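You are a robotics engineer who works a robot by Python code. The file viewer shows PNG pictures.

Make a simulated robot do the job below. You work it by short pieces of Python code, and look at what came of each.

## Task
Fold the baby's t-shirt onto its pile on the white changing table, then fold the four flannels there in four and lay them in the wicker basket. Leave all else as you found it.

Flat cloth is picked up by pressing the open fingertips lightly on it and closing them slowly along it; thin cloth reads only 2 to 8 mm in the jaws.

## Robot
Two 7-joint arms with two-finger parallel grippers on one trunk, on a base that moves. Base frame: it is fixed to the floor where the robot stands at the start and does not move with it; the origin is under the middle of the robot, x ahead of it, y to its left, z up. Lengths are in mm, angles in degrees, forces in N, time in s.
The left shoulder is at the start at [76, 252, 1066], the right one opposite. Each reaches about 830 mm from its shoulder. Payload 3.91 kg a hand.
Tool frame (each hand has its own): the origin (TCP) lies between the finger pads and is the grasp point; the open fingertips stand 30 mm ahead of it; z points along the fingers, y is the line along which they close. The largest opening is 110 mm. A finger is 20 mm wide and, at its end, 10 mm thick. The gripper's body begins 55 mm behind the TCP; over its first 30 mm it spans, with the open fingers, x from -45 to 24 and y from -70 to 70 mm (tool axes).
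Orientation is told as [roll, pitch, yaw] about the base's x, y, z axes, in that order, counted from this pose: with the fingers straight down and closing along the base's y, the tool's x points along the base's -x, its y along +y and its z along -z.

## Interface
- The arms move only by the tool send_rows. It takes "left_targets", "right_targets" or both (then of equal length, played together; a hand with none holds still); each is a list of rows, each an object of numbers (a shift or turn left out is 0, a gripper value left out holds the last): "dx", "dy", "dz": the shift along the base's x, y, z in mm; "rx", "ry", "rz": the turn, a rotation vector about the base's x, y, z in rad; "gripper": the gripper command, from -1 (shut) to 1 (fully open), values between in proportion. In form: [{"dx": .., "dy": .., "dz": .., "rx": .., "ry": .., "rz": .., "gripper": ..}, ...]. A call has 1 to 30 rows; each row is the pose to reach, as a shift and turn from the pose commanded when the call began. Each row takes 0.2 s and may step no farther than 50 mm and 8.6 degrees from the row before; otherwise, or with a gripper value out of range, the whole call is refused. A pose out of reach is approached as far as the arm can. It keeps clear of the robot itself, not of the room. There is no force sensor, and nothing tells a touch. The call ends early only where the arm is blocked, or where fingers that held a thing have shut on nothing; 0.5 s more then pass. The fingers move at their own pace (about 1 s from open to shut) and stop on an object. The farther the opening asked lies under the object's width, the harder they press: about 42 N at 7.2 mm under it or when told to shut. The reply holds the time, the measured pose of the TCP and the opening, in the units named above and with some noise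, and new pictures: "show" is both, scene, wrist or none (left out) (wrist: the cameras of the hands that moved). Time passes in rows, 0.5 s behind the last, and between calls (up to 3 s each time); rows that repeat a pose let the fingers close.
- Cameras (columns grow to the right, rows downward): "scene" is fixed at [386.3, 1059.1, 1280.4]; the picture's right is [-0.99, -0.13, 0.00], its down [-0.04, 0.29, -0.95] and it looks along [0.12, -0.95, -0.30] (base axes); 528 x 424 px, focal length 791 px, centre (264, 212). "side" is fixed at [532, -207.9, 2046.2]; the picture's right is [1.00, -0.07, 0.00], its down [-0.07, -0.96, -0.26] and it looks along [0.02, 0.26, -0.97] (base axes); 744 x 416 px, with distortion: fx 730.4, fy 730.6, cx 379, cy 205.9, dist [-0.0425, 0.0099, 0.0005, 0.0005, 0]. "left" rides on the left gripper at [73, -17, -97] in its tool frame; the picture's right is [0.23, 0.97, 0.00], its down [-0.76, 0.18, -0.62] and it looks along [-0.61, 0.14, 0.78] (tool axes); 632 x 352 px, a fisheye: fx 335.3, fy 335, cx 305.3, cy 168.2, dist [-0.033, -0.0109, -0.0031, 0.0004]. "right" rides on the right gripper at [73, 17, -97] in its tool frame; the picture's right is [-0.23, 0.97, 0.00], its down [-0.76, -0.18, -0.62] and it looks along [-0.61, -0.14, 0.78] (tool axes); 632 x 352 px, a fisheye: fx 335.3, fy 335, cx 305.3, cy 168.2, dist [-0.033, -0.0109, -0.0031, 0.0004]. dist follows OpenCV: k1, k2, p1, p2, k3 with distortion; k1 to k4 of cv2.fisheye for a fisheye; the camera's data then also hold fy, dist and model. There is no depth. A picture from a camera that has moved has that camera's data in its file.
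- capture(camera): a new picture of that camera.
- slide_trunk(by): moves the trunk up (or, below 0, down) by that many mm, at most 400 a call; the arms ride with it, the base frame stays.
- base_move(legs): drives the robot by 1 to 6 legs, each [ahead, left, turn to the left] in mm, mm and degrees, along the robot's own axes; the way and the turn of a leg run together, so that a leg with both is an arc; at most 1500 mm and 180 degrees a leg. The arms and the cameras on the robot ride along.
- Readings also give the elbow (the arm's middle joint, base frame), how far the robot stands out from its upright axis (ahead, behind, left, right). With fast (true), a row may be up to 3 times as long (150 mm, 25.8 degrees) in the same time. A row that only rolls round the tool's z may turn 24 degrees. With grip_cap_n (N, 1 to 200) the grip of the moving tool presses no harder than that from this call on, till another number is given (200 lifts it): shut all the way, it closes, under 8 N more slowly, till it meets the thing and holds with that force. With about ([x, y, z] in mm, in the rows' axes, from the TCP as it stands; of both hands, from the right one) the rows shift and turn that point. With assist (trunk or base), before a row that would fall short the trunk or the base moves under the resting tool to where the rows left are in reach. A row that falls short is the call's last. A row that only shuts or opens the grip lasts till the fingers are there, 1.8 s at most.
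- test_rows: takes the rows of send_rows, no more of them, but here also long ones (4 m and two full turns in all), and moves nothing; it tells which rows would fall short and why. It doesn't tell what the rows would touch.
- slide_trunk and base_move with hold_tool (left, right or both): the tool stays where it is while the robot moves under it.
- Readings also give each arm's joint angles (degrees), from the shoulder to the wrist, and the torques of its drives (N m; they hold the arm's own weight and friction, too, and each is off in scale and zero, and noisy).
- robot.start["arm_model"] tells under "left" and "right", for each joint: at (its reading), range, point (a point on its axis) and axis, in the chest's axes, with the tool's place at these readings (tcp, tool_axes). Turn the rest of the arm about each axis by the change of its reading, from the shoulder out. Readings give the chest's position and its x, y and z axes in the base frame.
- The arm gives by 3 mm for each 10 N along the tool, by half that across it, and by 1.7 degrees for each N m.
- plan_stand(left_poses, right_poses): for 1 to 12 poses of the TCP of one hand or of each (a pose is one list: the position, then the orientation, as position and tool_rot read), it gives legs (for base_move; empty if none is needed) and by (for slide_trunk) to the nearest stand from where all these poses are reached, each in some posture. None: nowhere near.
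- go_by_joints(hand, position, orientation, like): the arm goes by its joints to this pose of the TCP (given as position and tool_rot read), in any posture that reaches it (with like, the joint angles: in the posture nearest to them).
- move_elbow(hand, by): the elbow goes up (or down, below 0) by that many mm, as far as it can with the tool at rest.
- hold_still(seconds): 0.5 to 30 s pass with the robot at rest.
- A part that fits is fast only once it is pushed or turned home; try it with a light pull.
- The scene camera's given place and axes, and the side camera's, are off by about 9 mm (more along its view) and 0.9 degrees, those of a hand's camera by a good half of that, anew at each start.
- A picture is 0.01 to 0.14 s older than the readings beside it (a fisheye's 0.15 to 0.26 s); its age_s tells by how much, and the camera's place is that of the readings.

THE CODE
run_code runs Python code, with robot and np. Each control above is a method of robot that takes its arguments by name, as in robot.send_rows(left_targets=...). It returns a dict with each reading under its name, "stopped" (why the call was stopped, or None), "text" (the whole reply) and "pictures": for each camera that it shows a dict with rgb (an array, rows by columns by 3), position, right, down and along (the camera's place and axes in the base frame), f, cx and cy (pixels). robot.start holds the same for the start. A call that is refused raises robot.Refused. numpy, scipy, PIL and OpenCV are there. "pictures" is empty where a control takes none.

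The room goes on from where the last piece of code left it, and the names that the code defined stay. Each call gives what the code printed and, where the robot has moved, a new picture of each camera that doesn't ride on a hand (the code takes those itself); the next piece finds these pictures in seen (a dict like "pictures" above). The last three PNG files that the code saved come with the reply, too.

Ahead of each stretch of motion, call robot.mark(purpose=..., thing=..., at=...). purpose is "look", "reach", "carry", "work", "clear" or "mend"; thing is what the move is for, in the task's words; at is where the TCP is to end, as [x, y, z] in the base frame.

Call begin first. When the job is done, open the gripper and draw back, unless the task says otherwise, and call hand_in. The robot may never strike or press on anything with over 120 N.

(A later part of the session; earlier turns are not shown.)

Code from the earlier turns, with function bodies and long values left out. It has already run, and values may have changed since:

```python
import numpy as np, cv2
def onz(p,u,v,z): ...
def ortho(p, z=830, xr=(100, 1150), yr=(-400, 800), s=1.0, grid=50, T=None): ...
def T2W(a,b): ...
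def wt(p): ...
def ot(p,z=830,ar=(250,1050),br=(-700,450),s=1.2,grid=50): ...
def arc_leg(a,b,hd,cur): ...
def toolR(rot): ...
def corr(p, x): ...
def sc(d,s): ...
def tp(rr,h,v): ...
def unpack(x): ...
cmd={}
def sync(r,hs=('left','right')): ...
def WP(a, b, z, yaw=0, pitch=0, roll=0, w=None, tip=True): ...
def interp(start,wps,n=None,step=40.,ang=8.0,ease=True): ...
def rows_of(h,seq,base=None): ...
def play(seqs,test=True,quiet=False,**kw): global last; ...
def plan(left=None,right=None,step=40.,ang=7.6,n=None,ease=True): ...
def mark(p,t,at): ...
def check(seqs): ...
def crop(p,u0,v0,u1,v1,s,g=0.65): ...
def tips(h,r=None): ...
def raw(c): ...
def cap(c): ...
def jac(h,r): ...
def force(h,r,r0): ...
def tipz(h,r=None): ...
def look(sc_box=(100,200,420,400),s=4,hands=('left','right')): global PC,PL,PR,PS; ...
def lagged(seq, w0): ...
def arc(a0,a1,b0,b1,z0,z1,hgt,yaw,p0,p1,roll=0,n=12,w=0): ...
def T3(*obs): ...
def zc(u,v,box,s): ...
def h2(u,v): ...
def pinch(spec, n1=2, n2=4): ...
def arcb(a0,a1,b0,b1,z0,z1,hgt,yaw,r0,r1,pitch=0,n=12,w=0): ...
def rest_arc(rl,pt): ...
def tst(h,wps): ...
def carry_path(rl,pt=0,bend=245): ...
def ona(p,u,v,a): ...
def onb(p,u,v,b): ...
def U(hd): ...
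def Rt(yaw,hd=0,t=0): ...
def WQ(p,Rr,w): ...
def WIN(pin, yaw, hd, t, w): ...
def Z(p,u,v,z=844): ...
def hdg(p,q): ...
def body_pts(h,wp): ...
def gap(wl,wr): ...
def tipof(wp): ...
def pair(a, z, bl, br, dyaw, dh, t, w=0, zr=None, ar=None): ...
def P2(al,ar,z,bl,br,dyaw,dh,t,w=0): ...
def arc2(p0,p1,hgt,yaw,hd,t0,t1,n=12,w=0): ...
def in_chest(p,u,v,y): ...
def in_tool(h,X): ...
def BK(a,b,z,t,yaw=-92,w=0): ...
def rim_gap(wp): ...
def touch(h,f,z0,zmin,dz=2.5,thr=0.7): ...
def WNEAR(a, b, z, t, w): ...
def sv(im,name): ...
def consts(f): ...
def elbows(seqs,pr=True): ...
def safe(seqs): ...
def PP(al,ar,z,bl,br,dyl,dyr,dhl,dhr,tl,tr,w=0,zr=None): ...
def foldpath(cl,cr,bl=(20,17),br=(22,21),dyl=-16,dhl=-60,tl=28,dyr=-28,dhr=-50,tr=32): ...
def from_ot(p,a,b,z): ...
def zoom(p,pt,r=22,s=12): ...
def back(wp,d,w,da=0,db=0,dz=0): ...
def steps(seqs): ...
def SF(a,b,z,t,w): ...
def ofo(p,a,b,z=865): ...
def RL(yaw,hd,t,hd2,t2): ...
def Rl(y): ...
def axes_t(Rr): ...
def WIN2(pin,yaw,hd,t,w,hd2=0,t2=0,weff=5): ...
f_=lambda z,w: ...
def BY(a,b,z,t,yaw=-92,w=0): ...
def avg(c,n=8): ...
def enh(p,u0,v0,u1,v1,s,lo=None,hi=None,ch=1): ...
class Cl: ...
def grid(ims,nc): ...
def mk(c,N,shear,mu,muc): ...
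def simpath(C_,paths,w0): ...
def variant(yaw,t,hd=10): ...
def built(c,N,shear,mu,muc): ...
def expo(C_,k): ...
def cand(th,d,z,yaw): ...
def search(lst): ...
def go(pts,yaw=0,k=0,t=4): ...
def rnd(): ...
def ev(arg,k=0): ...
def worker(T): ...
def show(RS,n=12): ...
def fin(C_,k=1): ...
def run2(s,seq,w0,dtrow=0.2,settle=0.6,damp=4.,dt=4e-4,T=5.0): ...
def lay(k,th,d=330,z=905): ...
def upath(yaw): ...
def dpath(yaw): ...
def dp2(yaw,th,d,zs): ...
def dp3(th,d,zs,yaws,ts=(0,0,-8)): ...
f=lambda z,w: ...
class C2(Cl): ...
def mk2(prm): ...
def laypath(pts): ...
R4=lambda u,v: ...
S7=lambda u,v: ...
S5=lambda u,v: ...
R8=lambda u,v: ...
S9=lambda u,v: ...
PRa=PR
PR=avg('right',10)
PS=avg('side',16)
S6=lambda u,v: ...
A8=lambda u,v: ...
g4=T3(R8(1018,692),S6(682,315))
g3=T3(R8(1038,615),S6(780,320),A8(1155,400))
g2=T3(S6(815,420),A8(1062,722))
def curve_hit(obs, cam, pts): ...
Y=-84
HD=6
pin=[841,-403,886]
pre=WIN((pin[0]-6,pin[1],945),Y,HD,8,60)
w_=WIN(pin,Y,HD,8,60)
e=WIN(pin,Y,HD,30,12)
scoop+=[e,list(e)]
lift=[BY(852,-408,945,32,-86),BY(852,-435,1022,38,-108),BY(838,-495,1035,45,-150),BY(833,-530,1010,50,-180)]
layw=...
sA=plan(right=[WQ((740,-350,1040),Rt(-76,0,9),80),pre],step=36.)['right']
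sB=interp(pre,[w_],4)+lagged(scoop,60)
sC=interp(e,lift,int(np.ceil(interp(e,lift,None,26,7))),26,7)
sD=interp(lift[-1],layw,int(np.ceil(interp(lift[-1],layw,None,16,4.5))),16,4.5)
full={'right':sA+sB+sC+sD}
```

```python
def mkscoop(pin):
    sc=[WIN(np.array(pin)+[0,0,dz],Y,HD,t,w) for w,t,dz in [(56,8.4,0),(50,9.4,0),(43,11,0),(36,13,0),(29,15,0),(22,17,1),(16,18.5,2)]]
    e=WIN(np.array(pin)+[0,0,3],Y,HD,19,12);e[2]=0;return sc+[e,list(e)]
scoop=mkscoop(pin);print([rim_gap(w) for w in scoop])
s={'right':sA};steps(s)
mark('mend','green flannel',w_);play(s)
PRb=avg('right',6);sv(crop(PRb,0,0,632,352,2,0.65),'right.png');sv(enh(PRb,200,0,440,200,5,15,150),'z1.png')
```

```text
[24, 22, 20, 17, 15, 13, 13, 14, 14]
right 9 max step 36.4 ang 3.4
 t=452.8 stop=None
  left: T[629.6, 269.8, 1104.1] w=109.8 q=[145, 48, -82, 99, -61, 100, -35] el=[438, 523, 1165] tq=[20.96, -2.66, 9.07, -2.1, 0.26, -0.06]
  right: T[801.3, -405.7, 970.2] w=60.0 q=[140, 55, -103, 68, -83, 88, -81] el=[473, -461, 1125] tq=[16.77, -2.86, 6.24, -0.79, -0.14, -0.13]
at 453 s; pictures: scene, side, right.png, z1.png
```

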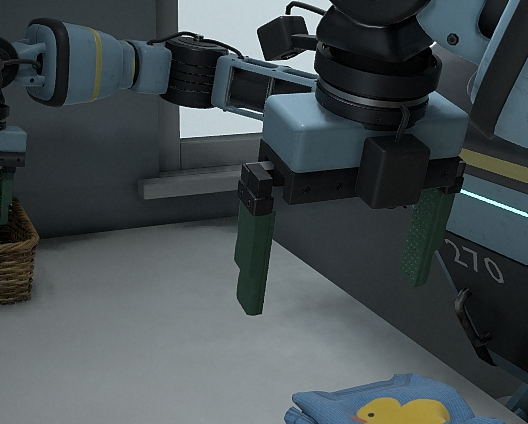

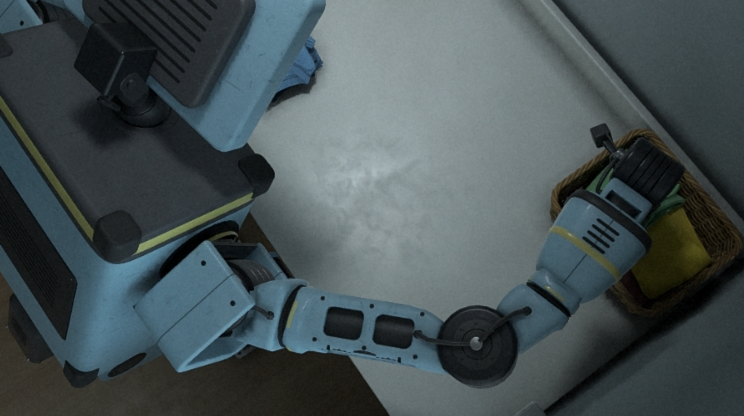

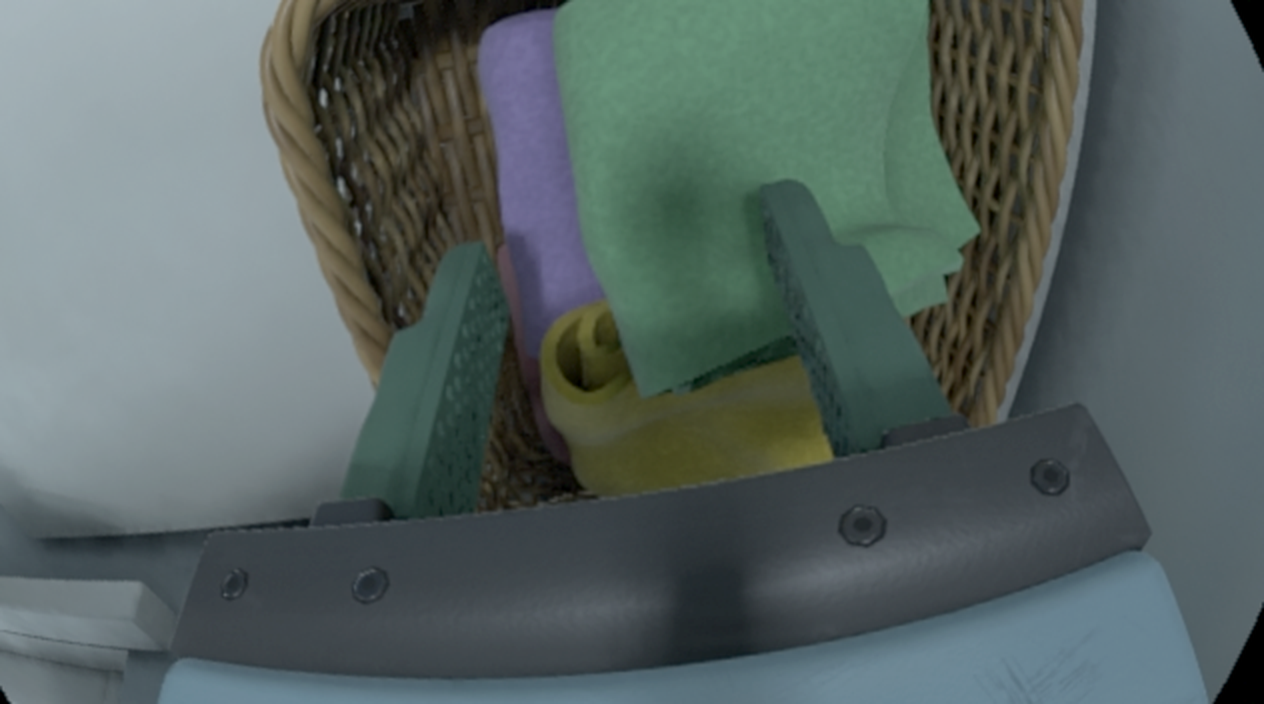

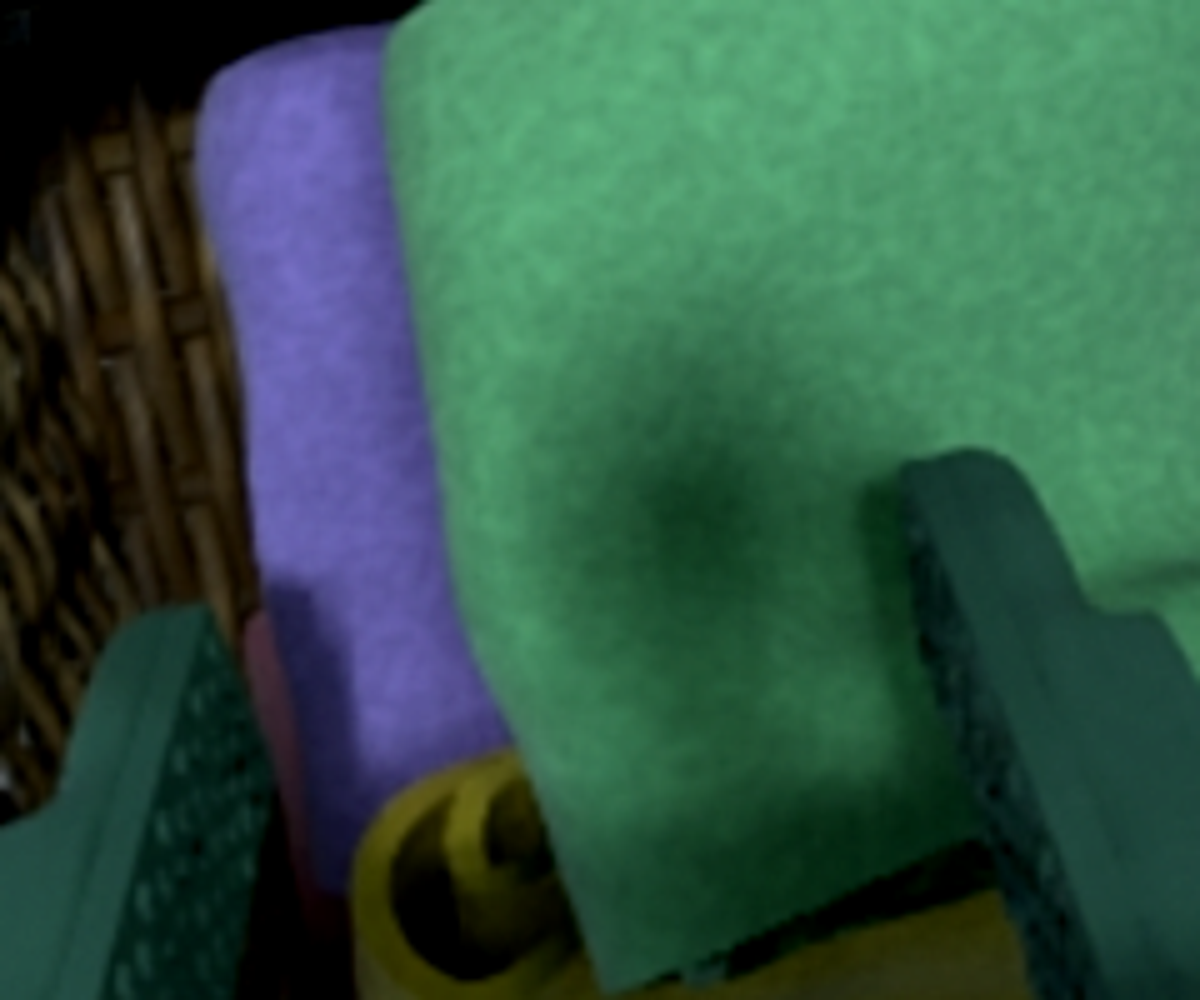

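```python
from scipy.ndimage import gaussian_filter
def patch(p,a,b,z,r=9):
    im=np.array(ortho(p,z,(a-r,a+r),(b-r,b+r),3,10000,T2W)).astype(float)[6:,6:]
    g=im.mean(2);return gaussian_filter(g,1.0)-gaussian_filter(g,6)
def sweep(a,b):
    zs=np.arange(860,935,1.);sc=[]
    for z in zs:
        x,y=patch(PRa,a,b,z),patch(PRb,a,b,z);x=x[8:]-x[8:].mean();y=y[8:]-y[8:].mean();sc.append((x*y).sum()/np.sqrt((x*x).sum()*(y*y).sum()+1e-9))
    k=int(np.argmax(sc));return zs[k],round(sc[k],2)
for a,b in [(780,-400),(780,-415),(783,-430),(808,-395),(808,-410),(825,-400),(842,-400),(842,-412),(865,-400),(885,-400)]: print((a,b),sweep(a,b))
for uv in [(565,100),(578,200),(595,275)]:print([Z(PRb,*uv,z).round().tolist() for z in (880,890)])
```

```text
(780, -400) (np.float64(864.0), np.float64(0.78))
(780, -415) (np.float64(870.0), np.float64(0.92))
(783, -430) (np.float64(908.0), np.float64(0.73))
(808, -395) (np.float64(901.0), np.float64(0.54))
(808, -410) (np.float64(907.0), np.float64(0.54))
(825, -400) (np.float64(899.0), np.float64(0.65))
(842, -400) (np.float64(897.0), np.float64(0.74))
(842, -412) (np.float64(897.0), np.float64(0.66))
(865, -400) (np.float64(900.0), np.float64(0.77))
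(885, -400) (np.float64(900.0), np.float64(0.22))
[[798.0, -389.0, 880.0], [798.0, -385.0, 890.0]]
[[797.0, -421.0, 880.0], [797.0, -417.0, 890.0]]
[[798.0, -450.0, 880.0], [798.0, -443.0, 890.0]]
at 453 s; pictures: none, as the robot has not moved
```

```python
pin=np.array([844,-405,890.5]);w_=WIN(pin,Y,HD,10,60)
scoop=[WIN(pin+[0,0,dz],Y,HD,t,w) for w,t,dz in [(56,10.5,0),(50,11.6,0),(43,13.2,0),(36,15,0),(29,17,0),(22,19,0.5),(16,20.5,1.5)]]
e=WIN(pin+[0,0,2],Y,HD,21,12);e[2]=0;scoop+=[e,list(e)]
s={'right':interp(cmd['right'],[w_],4)};steps(s);print([rim_gap(w) for w in s['right']+scoop])
assert min(rim_gap(w) for w in s['right']+scoop)>=10
r=play(s,quiet=True);dz=(wt(np.array(r['right_position']))-cmd['right'][0]);print('deflection',dz.round(1))
P1=cap('right')
if dz[2]<4:
    s={'right':lagged(scoop,60)};steps(s);play(s)
PR=avg('right',3);sv(crop(P1,0,0,632,352,2,0.65),'z1.png');sv(crop(PR,0,0,632,352,2,0.65),'right.png')
```

```text
right 4 max step 15.2 ang 0.5
[25, 24, 24, 24, 24, 23, 20, 18, 16, 14, 14, 15, 15]
deflection [ 0.1  0.4 -0.2]
right 10 max step 2.7 ang 2.0
 t=456.9 stop=None
  left: T[629.5, 269.6, 1104.4] w=109.8 q=[145, 48, -82, 99, -61, 100, -35] el=[438, 523, 1165] tq=[20.44, -2.81, 9.08, -2.06, 0.14, -0.18]
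  right: T[828.1, -406.2, 918.6] w=8.7 q=[132, 59, -101, 74, -89, 69, -78] el=[459, -478, 1096] tq=[16.07, -2.28, 7.03, -0.52, -0.18, -0.34]
at 457 s; pictures: scene, side, z1.png, right.png
```

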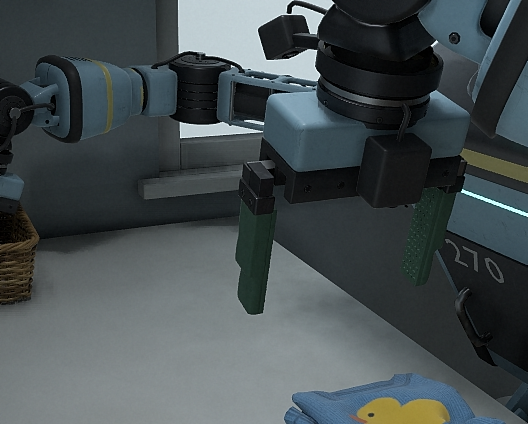

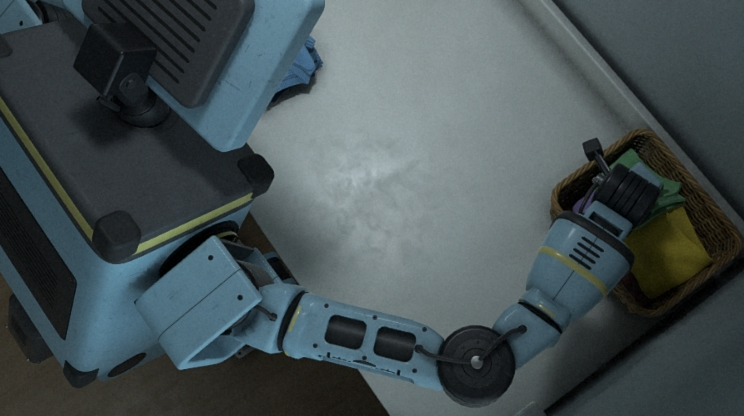

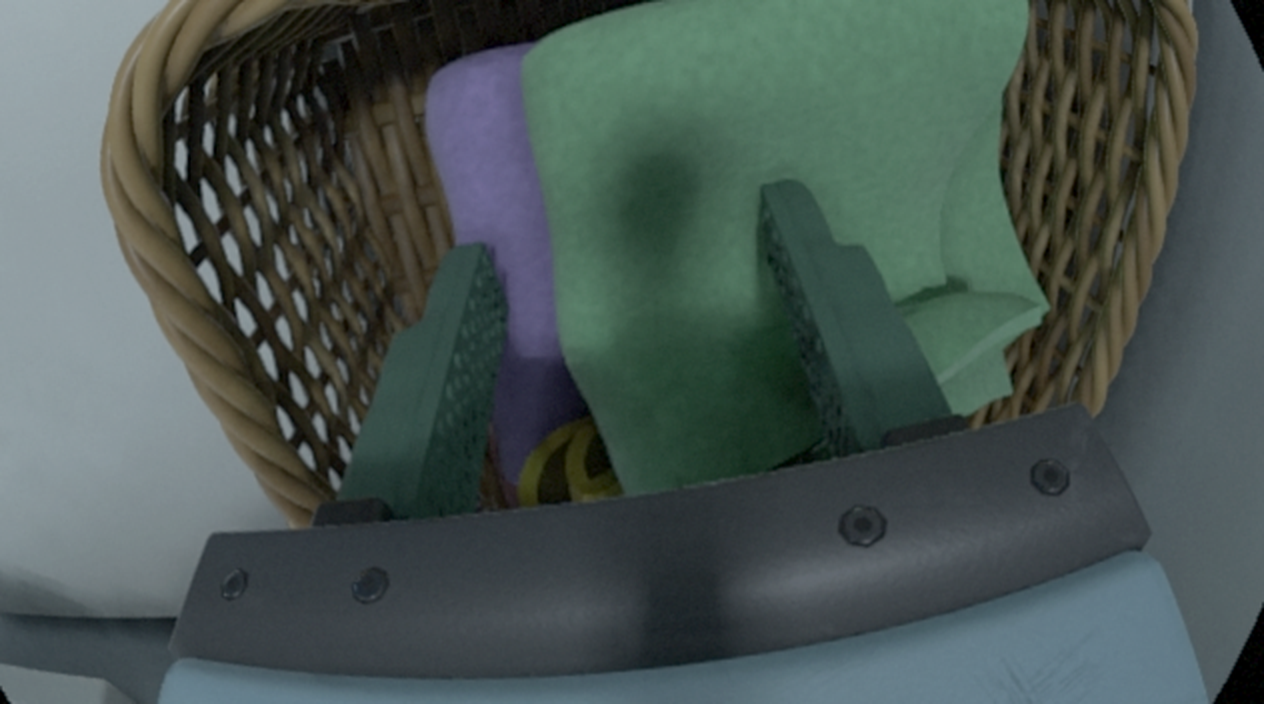

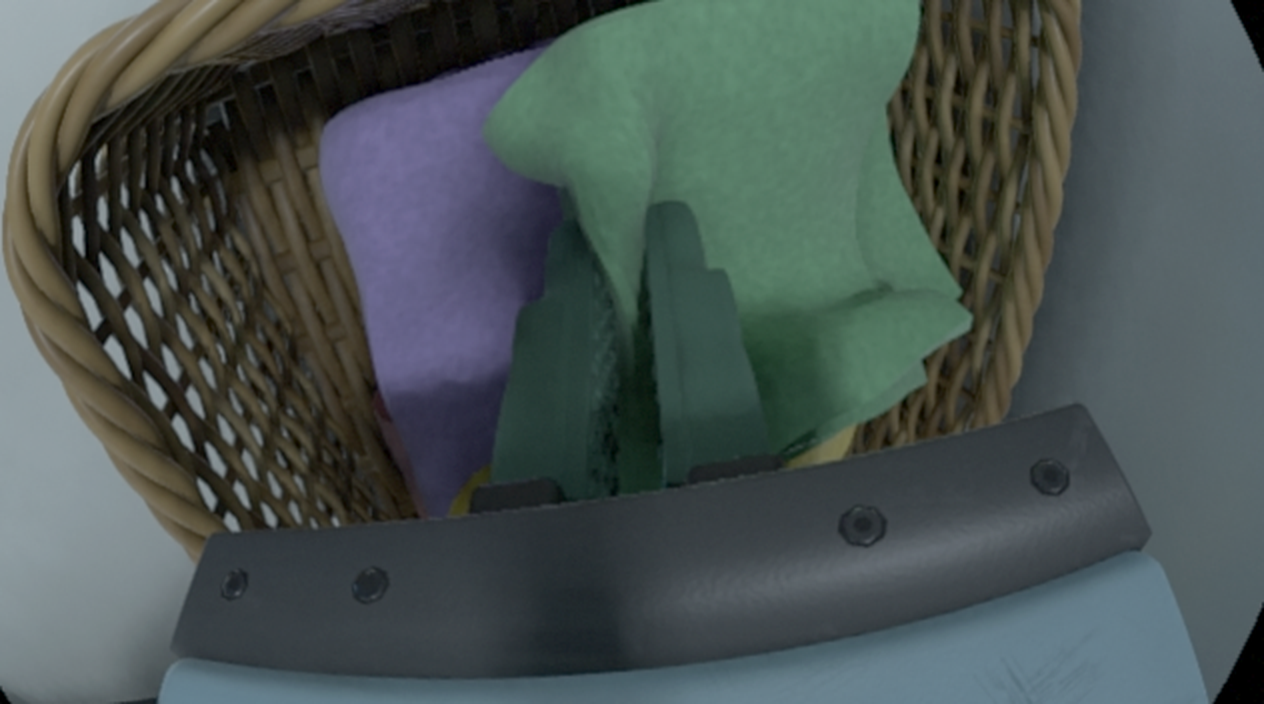

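```python
lift=[BY(850,-408,945,29,-86),BY(850,-432,1022,37,-108),BY(838,-490,1038,45,-150),BY(833,-528,1018,50,-180)]
s=plan(right=lift,step=26.,ang=7.);steps(s);safe(s);print(min(rim_gap(w) for w in s['right']))
mark('mend','green flannel',BY(833,-404,893,18,-180));play(s)
```

```text
right 16 max step 28.2 ang 7.7
32
 t=460.5 stop=None
  left: T[629.8, 269.5, 1104.3] w=109.8 q=[145, 48, -82, 98, -61, 101, -35] el=[438, 523, 1165] tq=[20.47, -2.71, 9.09, -1.98, 0.13, -0.21]
  right: T[832.8, -504.9, 1036.6] w=8.4 q=[139, 39, -109, 50, -125, 100, 6] el=[526, -393, 1137] tq=[19.24, -2.38, 4.59, -1.61, -0.77, 0.09]
at 461 s; pictures: scene, side
```

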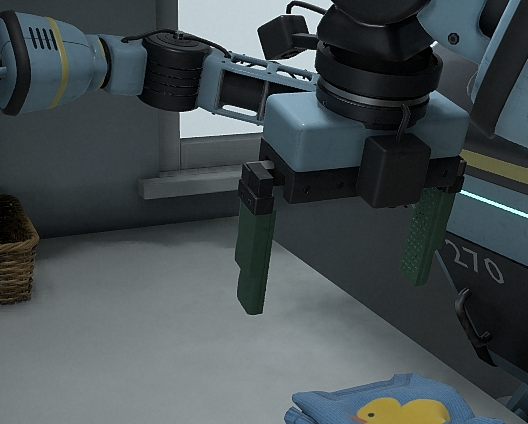

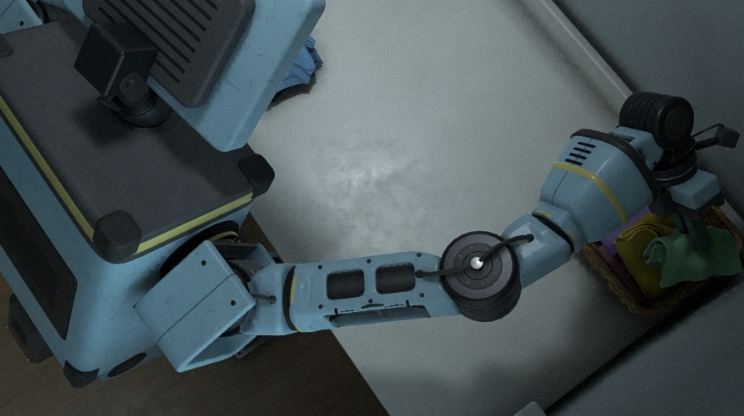

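```python
PR=avg('right',6);PS=avg('side',10)
sv(crop(PR,0,0,632,352,2,0.6),'right.png');sv(enh(PS,560,120,744,320,5.5,5,105),'z2.png')
```

```text
at 464 s; pictures: right.png, z2.png
```

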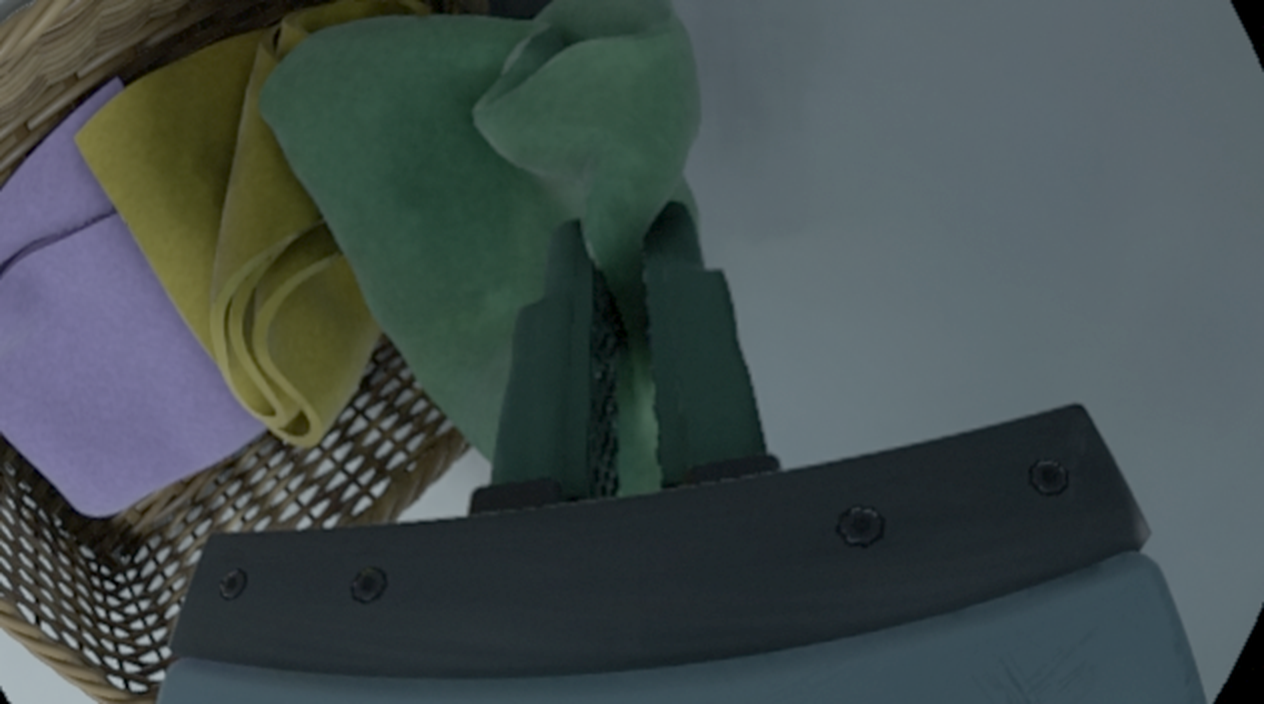

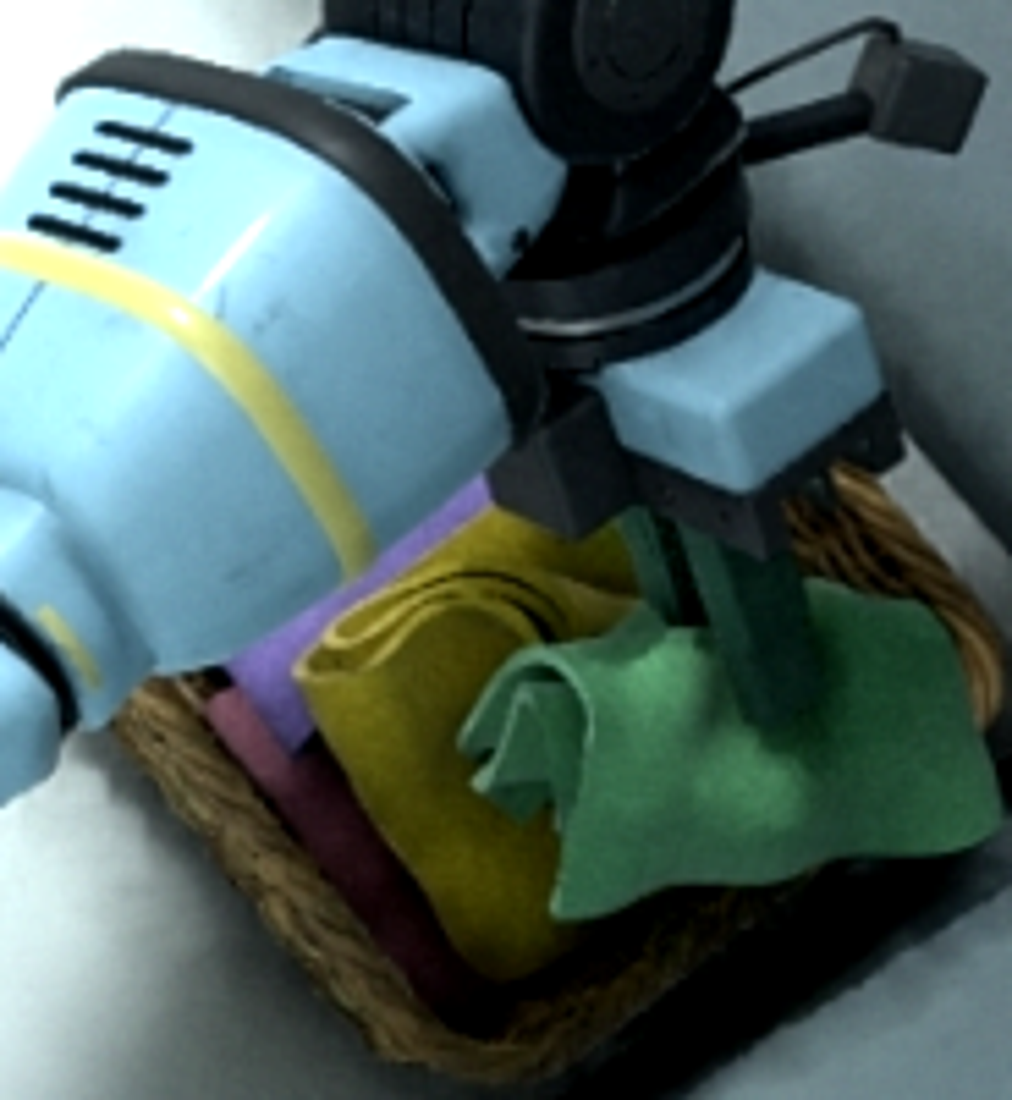

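```python
PR=avg('right',14);PS=avg('side',20)
sv(enh(PR,20,0,260,240,5,10,110),'right.png');sv(enh(PS,605,200,705,300,10,5,85),'z2.png')
for nm,uv in {'L1 corner':(75,135),'fold near':(215,300),'fold far':(275,30),'edge under green':(325,228),'green far low':(262,95),'green low2':(330,25),'green low mid':(380,330),'y nose':(310,445),'y far':(400,8)}.items():
    print(nm,[Z(PR,*uv,z).round().tolist() for z in (880,895,910,925,940)])
```

```text
L1 corner [[904.0, -446.0, 880.0], [905.0, -446.0, 895.0], [905.0, -445.0, 910.0], [905.0, -445.0, 925.0], [905.0, -444.0, 940.0]]
fold near [[826.0, -462.0, 880.0], [831.0, -461.0, 895.0], [837.0, -459.0, 910.0], [842.0, -458.0, 925.0], [847.0, -456.0, 940.0]]
fold far [[898.0, -525.0, 880.0], [899.0, -519.0, 895.0], [900.0, -513.0, 910.0], [900.0, -508.0, 925.0], [901.0, -502.0, 940.0]]
edge under green [[823.0, -512.0, 880.0], [828.0, -507.0, 895.0], [834.0, -502.0, 910.0], [840.0, -498.0, 925.0], [845.0, -493.0, 940.0]]
green far low [[879.0, -511.0, 880.0], [881.0, -506.0, 895.0], [883.0, -502.0, 910.0], [885.0, -497.0, 925.0], [887.0, -492.0, 940.0]]
green low2 [[891.0, -545.0, 880.0], [892.0, -538.0, 895.0], [893.0, -531.0, 910.0], [894.0, -524.0, 925.0], [895.0, -517.0, 940.0]]
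green low mid [[772.0, -513.0, 880.0], [781.0, -508.0, 895.0], [790.0, -503.0, 910.0], [799.0, -498.0, 925.0], [808.0, -493.0, 940.0]]
y nose [[752.0, -461.0, 880.0], [762.0, -460.0, 895.0], [772.0, -458.0, 910.0], [783.0, -457.0, 925.0], [793.0, -456.0, 940.0]]
y far [[885.0, -575.0, 880.0], [887.0, -566.0, 895.0], [888.0, -557.0, 910.0], [890.0, -549.0, 925.0], [891.0, -540.0, 940.0]]
at 470 s; pictures: right.png, z2.png
```

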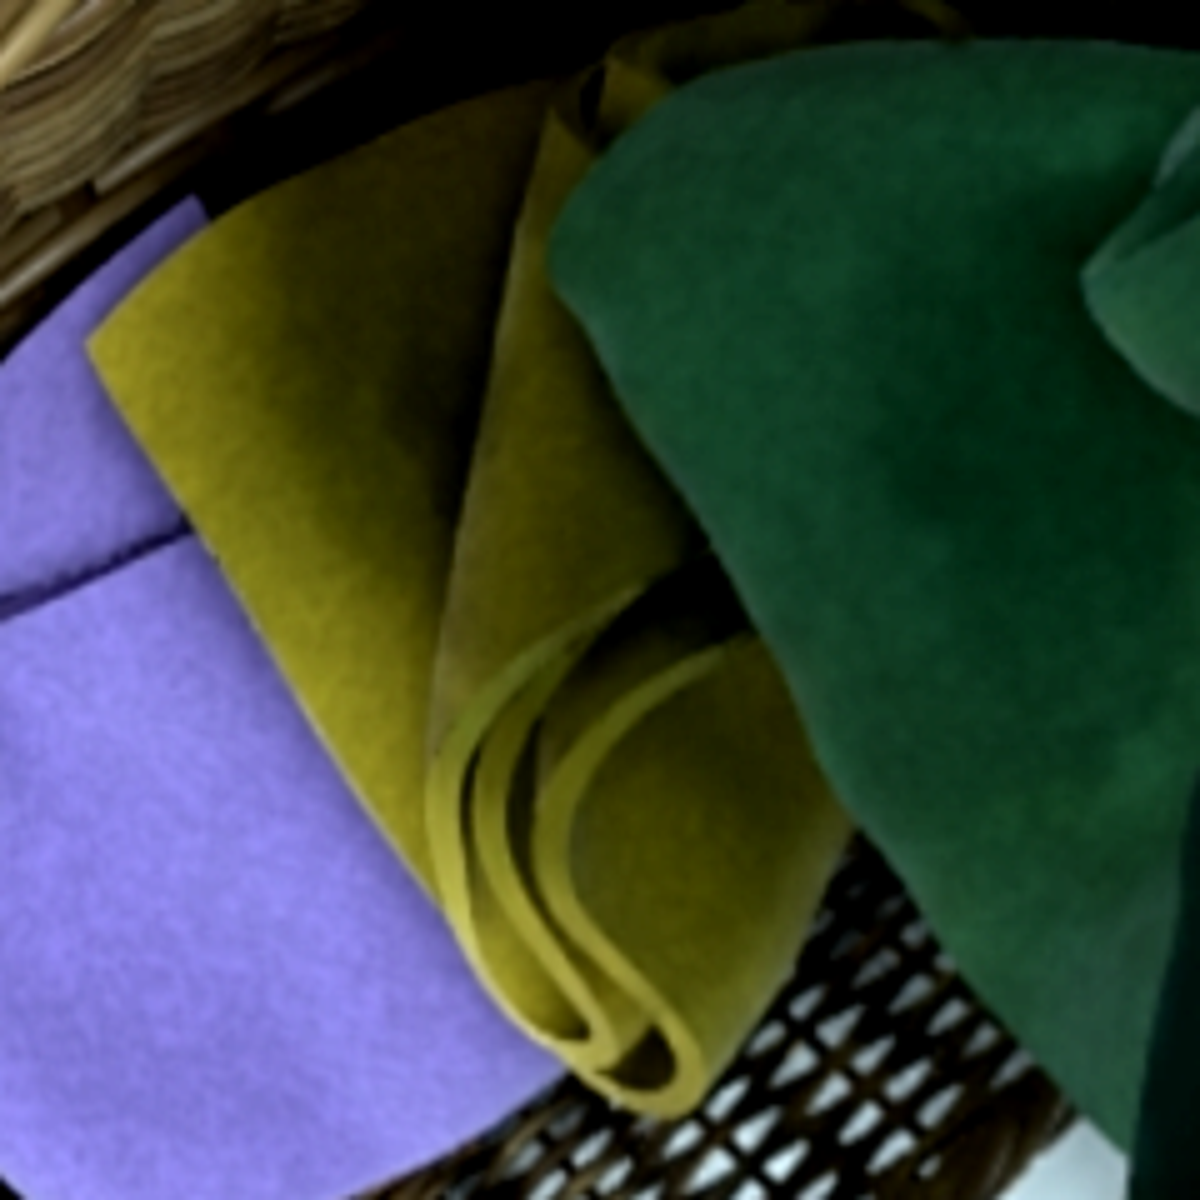

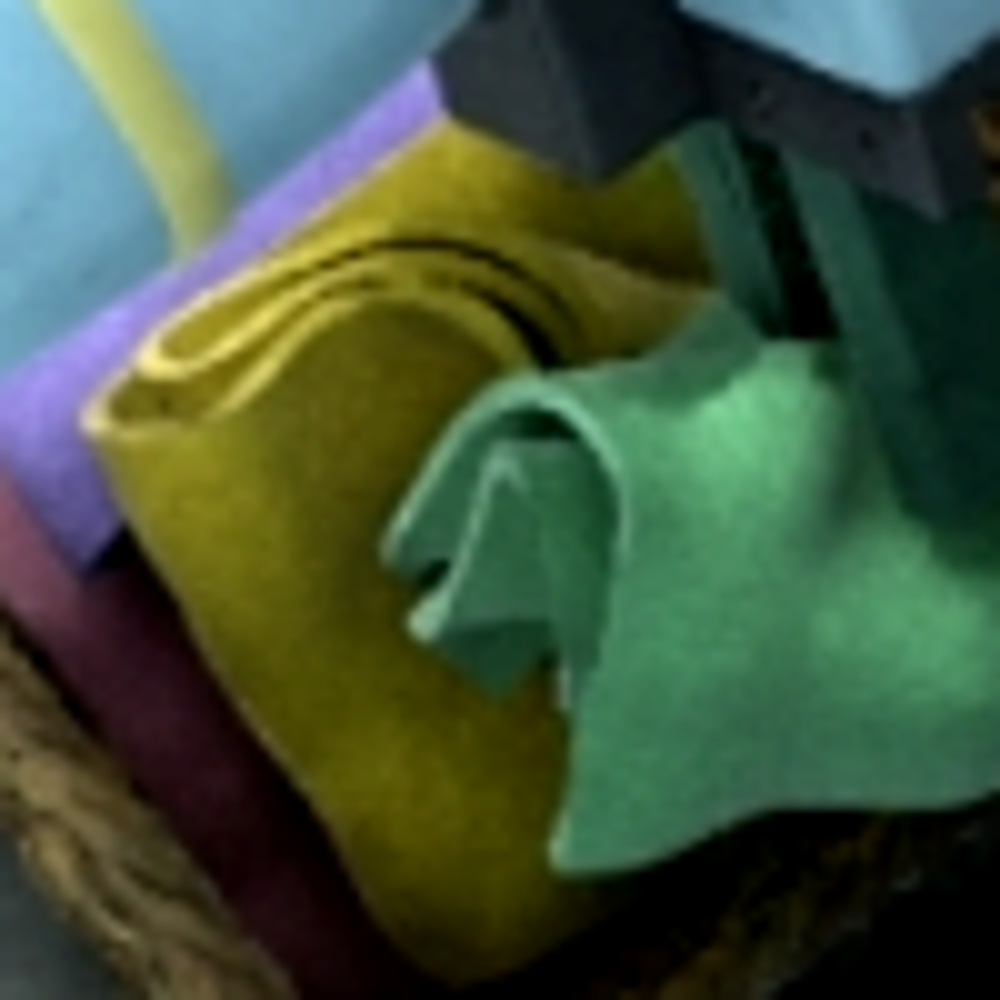

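```python
wps=[BY(836,-500,1026,50,-180),BY(838,-470,1056,50,-180)]
s=plan(right=wps,step=14.);steps(s);safe(s)
mark('mend','yellow flannel',wps[-1]);play(s)
PR=avg('right',6);PS=avg('side',10)
sv(crop(PR,0,0,632,352,2,0.6),'right.png');sv(enh(PS,560,120,744,320,5.5,5,105),'z2.png')
```

```text
right 6 max step 12.8 ang 0.0
 t=472.3 stop=None
  left: T[629.8, 269.6, 1104.3] w=109.8 q=[145, 48, -82, 98, -61, 101, -35] el=[438, 523, 1165] tq=[20.19, -2.18, 8.68, -1.43, 0.12, -0.13]
  right: T[838.8, -445.9, 1074.7] w=8.4 q=[142, 33, -108, 49, -123, 107, 6] el=[539, -362, 1156] tq=[20.04, -1.98, 4.14, -1.58, -0.9, 0.2]
at 474 s; pictures: scene, side, right.png, z2.png
```

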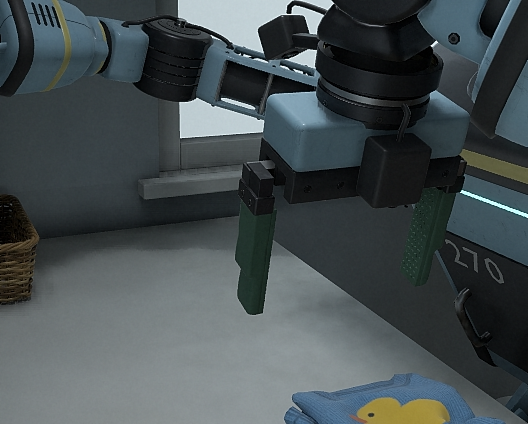

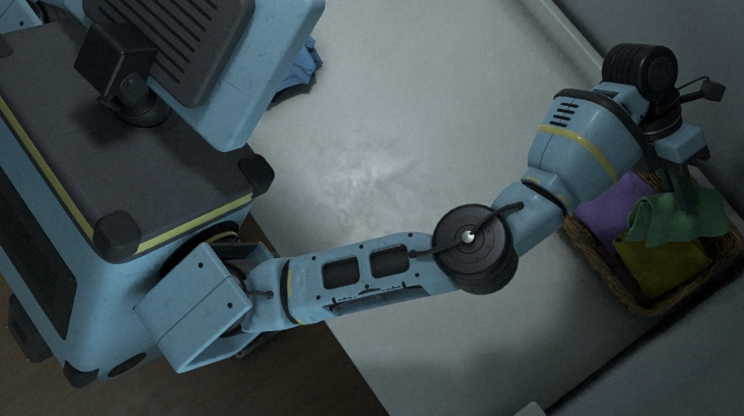

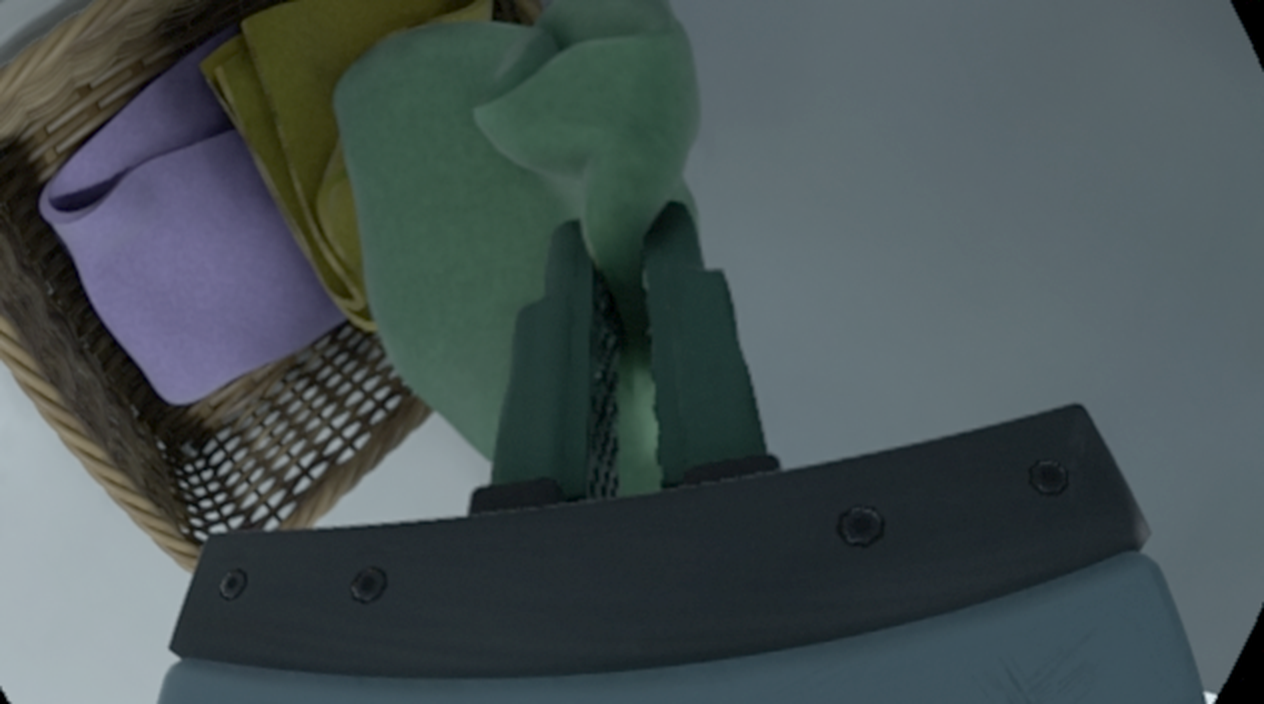

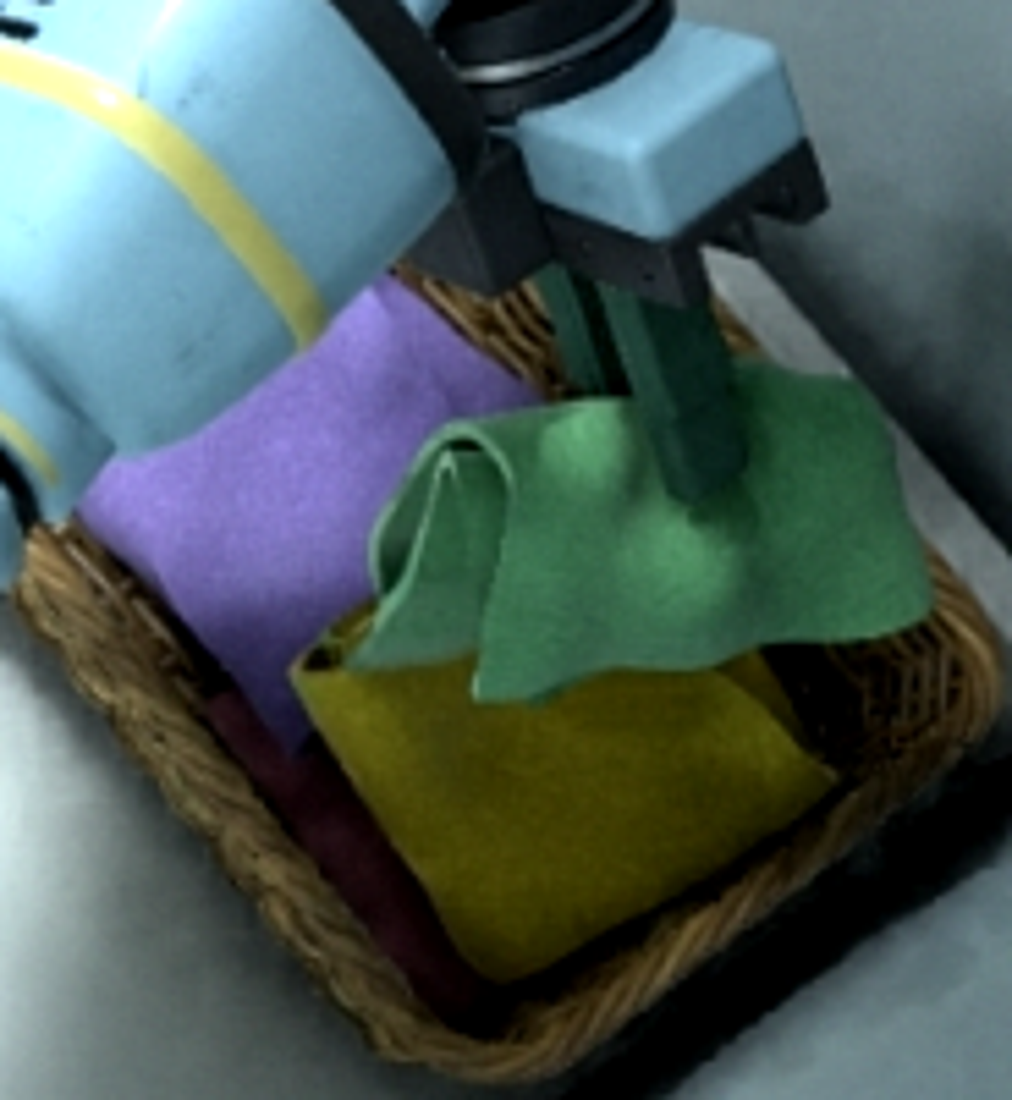

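```python
PR=avg('right',16);PS=avg('side',16)
sv(enh(PR,80,0,270,180,6.5,10,100),'right.png')
for nm,uv in {'L1':(203,65),'L2':(215,72),'L3':(243,20),'top a':(345,275),'top b':(318,205),'top c':(328,172),'top d':(340,148),'far':(490,5),'g far':(335,100),'g mid':(365,260)}.items():
    print(nm,[Z(PR,*uv,z).round().tolist() for z in (885,900,915,930,960)])
```

```text
L1 [[904.0, -446.0, 885.0], [904.0, -442.0, 900.0], [905.0, -439.0, 915.0], [905.0, -435.0, 930.0], [907.0, -427.0, 960.0]]
L2 [[899.0, -449.0, 885.0], [900.0, -445.0, 900.0], [900.0, -442.0, 915.0], [901.0, -438.0, 930.0], [903.0, -430.0, 960.0]]
L3 [[912.0, -468.0, 885.0], [912.0, -463.0, 900.0], [913.0, -458.0, 915.0], [913.0, -453.0, 930.0], [913.0, -443.0, 960.0]]
top a [[792.0, -463.0, 885.0], [799.0, -458.0, 900.0], [806.0, -453.0, 915.0], [813.0, -449.0, 930.0], [827.0, -439.0, 960.0]]
top b [[826.0, -466.0, 885.0], [831.0, -461.0, 900.0], [836.0, -456.0, 915.0], [841.0, -451.0, 930.0], [851.0, -442.0, 960.0]]
top c [[836.0, -476.0, 885.0], [841.0, -471.0, 900.0], [845.0, -465.0, 915.0], [849.0, -460.0, 930.0], [858.0, -449.0, 960.0]]
top d [[842.0, -486.0, 885.0], [847.0, -480.0, 900.0], [851.0, -474.0, 915.0], [855.0, -468.0, 930.0], [863.0, -456.0, 960.0]]
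far [[870.0, -585.0, 885.0], [873.0, -573.0, 900.0], [875.0, -561.0, 915.0], [878.0, -550.0, 930.0], [883.0, -526.0, 960.0]]
g far [[862.0, -492.0, 885.0], [865.0, -486.0, 900.0], [868.0, -479.0, 915.0], [871.0, -473.0, 930.0], [877.0, -460.0, 960.0]]
g mid [[792.0, -474.0, 885.0], [799.0, -469.0, 900.0], [806.0, -464.0, 915.0], [813.0, -458.0, 930.0], [827.0, -448.0, 960.0]]
at 474 s; pictures: right.png
```

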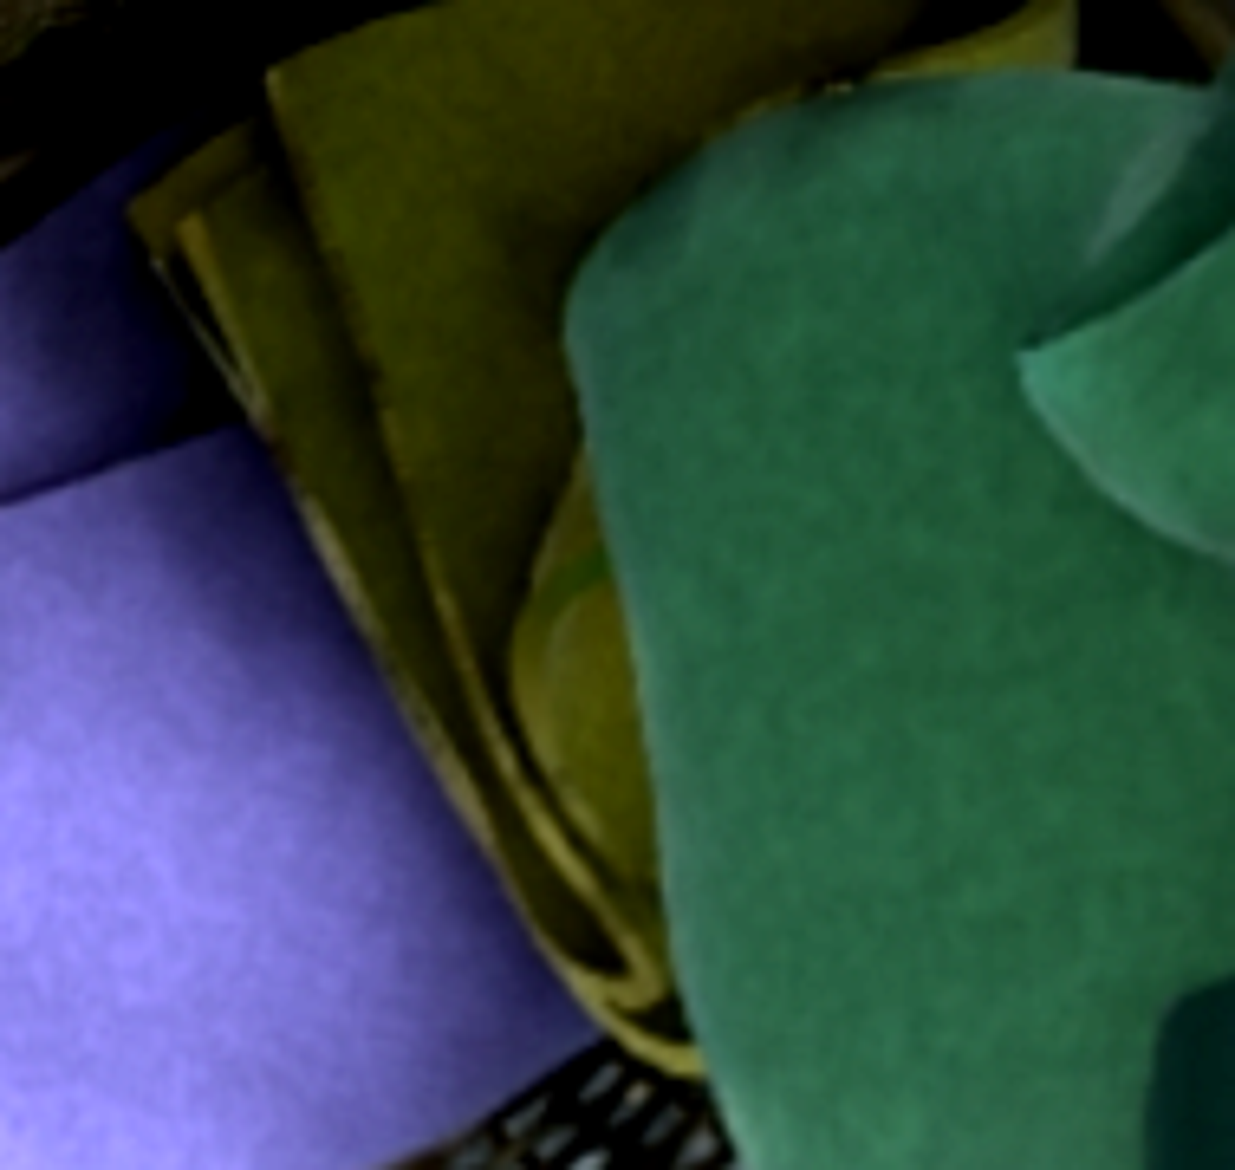

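```python
wps=[BY(832,-522,1056,50,-180),BY(829,-551,1032,50,-180),BY(829,-552,1002,50,-180),BY(831,-534,991,50,-180),BY(833,-500,985,48,-180)]
s=plan(right=wps,step=17.);steps(s);safe(s);check(s);print(min(rim_gap(w) for w in s['right']))
mark('mend','yellow flannel',wps[-1]);play(s)
PR=avg('right',8);PS=avg('side',10)
sv(crop(PR,0,0,632,352,2,0.6),'right.png');sv(enh(PS,560,120,744,320,5.5,5,105),'z2.png')
```

```text
right 11 max step 20.3 ang 0.9
right 11 err 0.0 q [137, 39, -108, 54, -123, 102, 11] elbow b -403.0 -369.0 z 1125.0 end [ 530. -393. 1126.]
every row is in reach
67
 t=476.4 stop=None
  left: T[629.7, 269.4, 1104.4] w=109.8 q=[145, 48, -82, 98, -61, 101, -35] el=[438, 523, 1165] tq=[20.69, -2.43, 8.65, -2.02, 0.14, -0.14]
  right: T[833.5, -477.0, 1004.9] w=8.4 q=[136, 39, -107, 54, -124, 102, 11] el=[531, -391, 1124] tq=[20.06, -2.16, 4.76, -1.82, -0.68, 0.07]
at 477 s; pictures: scene, side, right.png, z2.png
```

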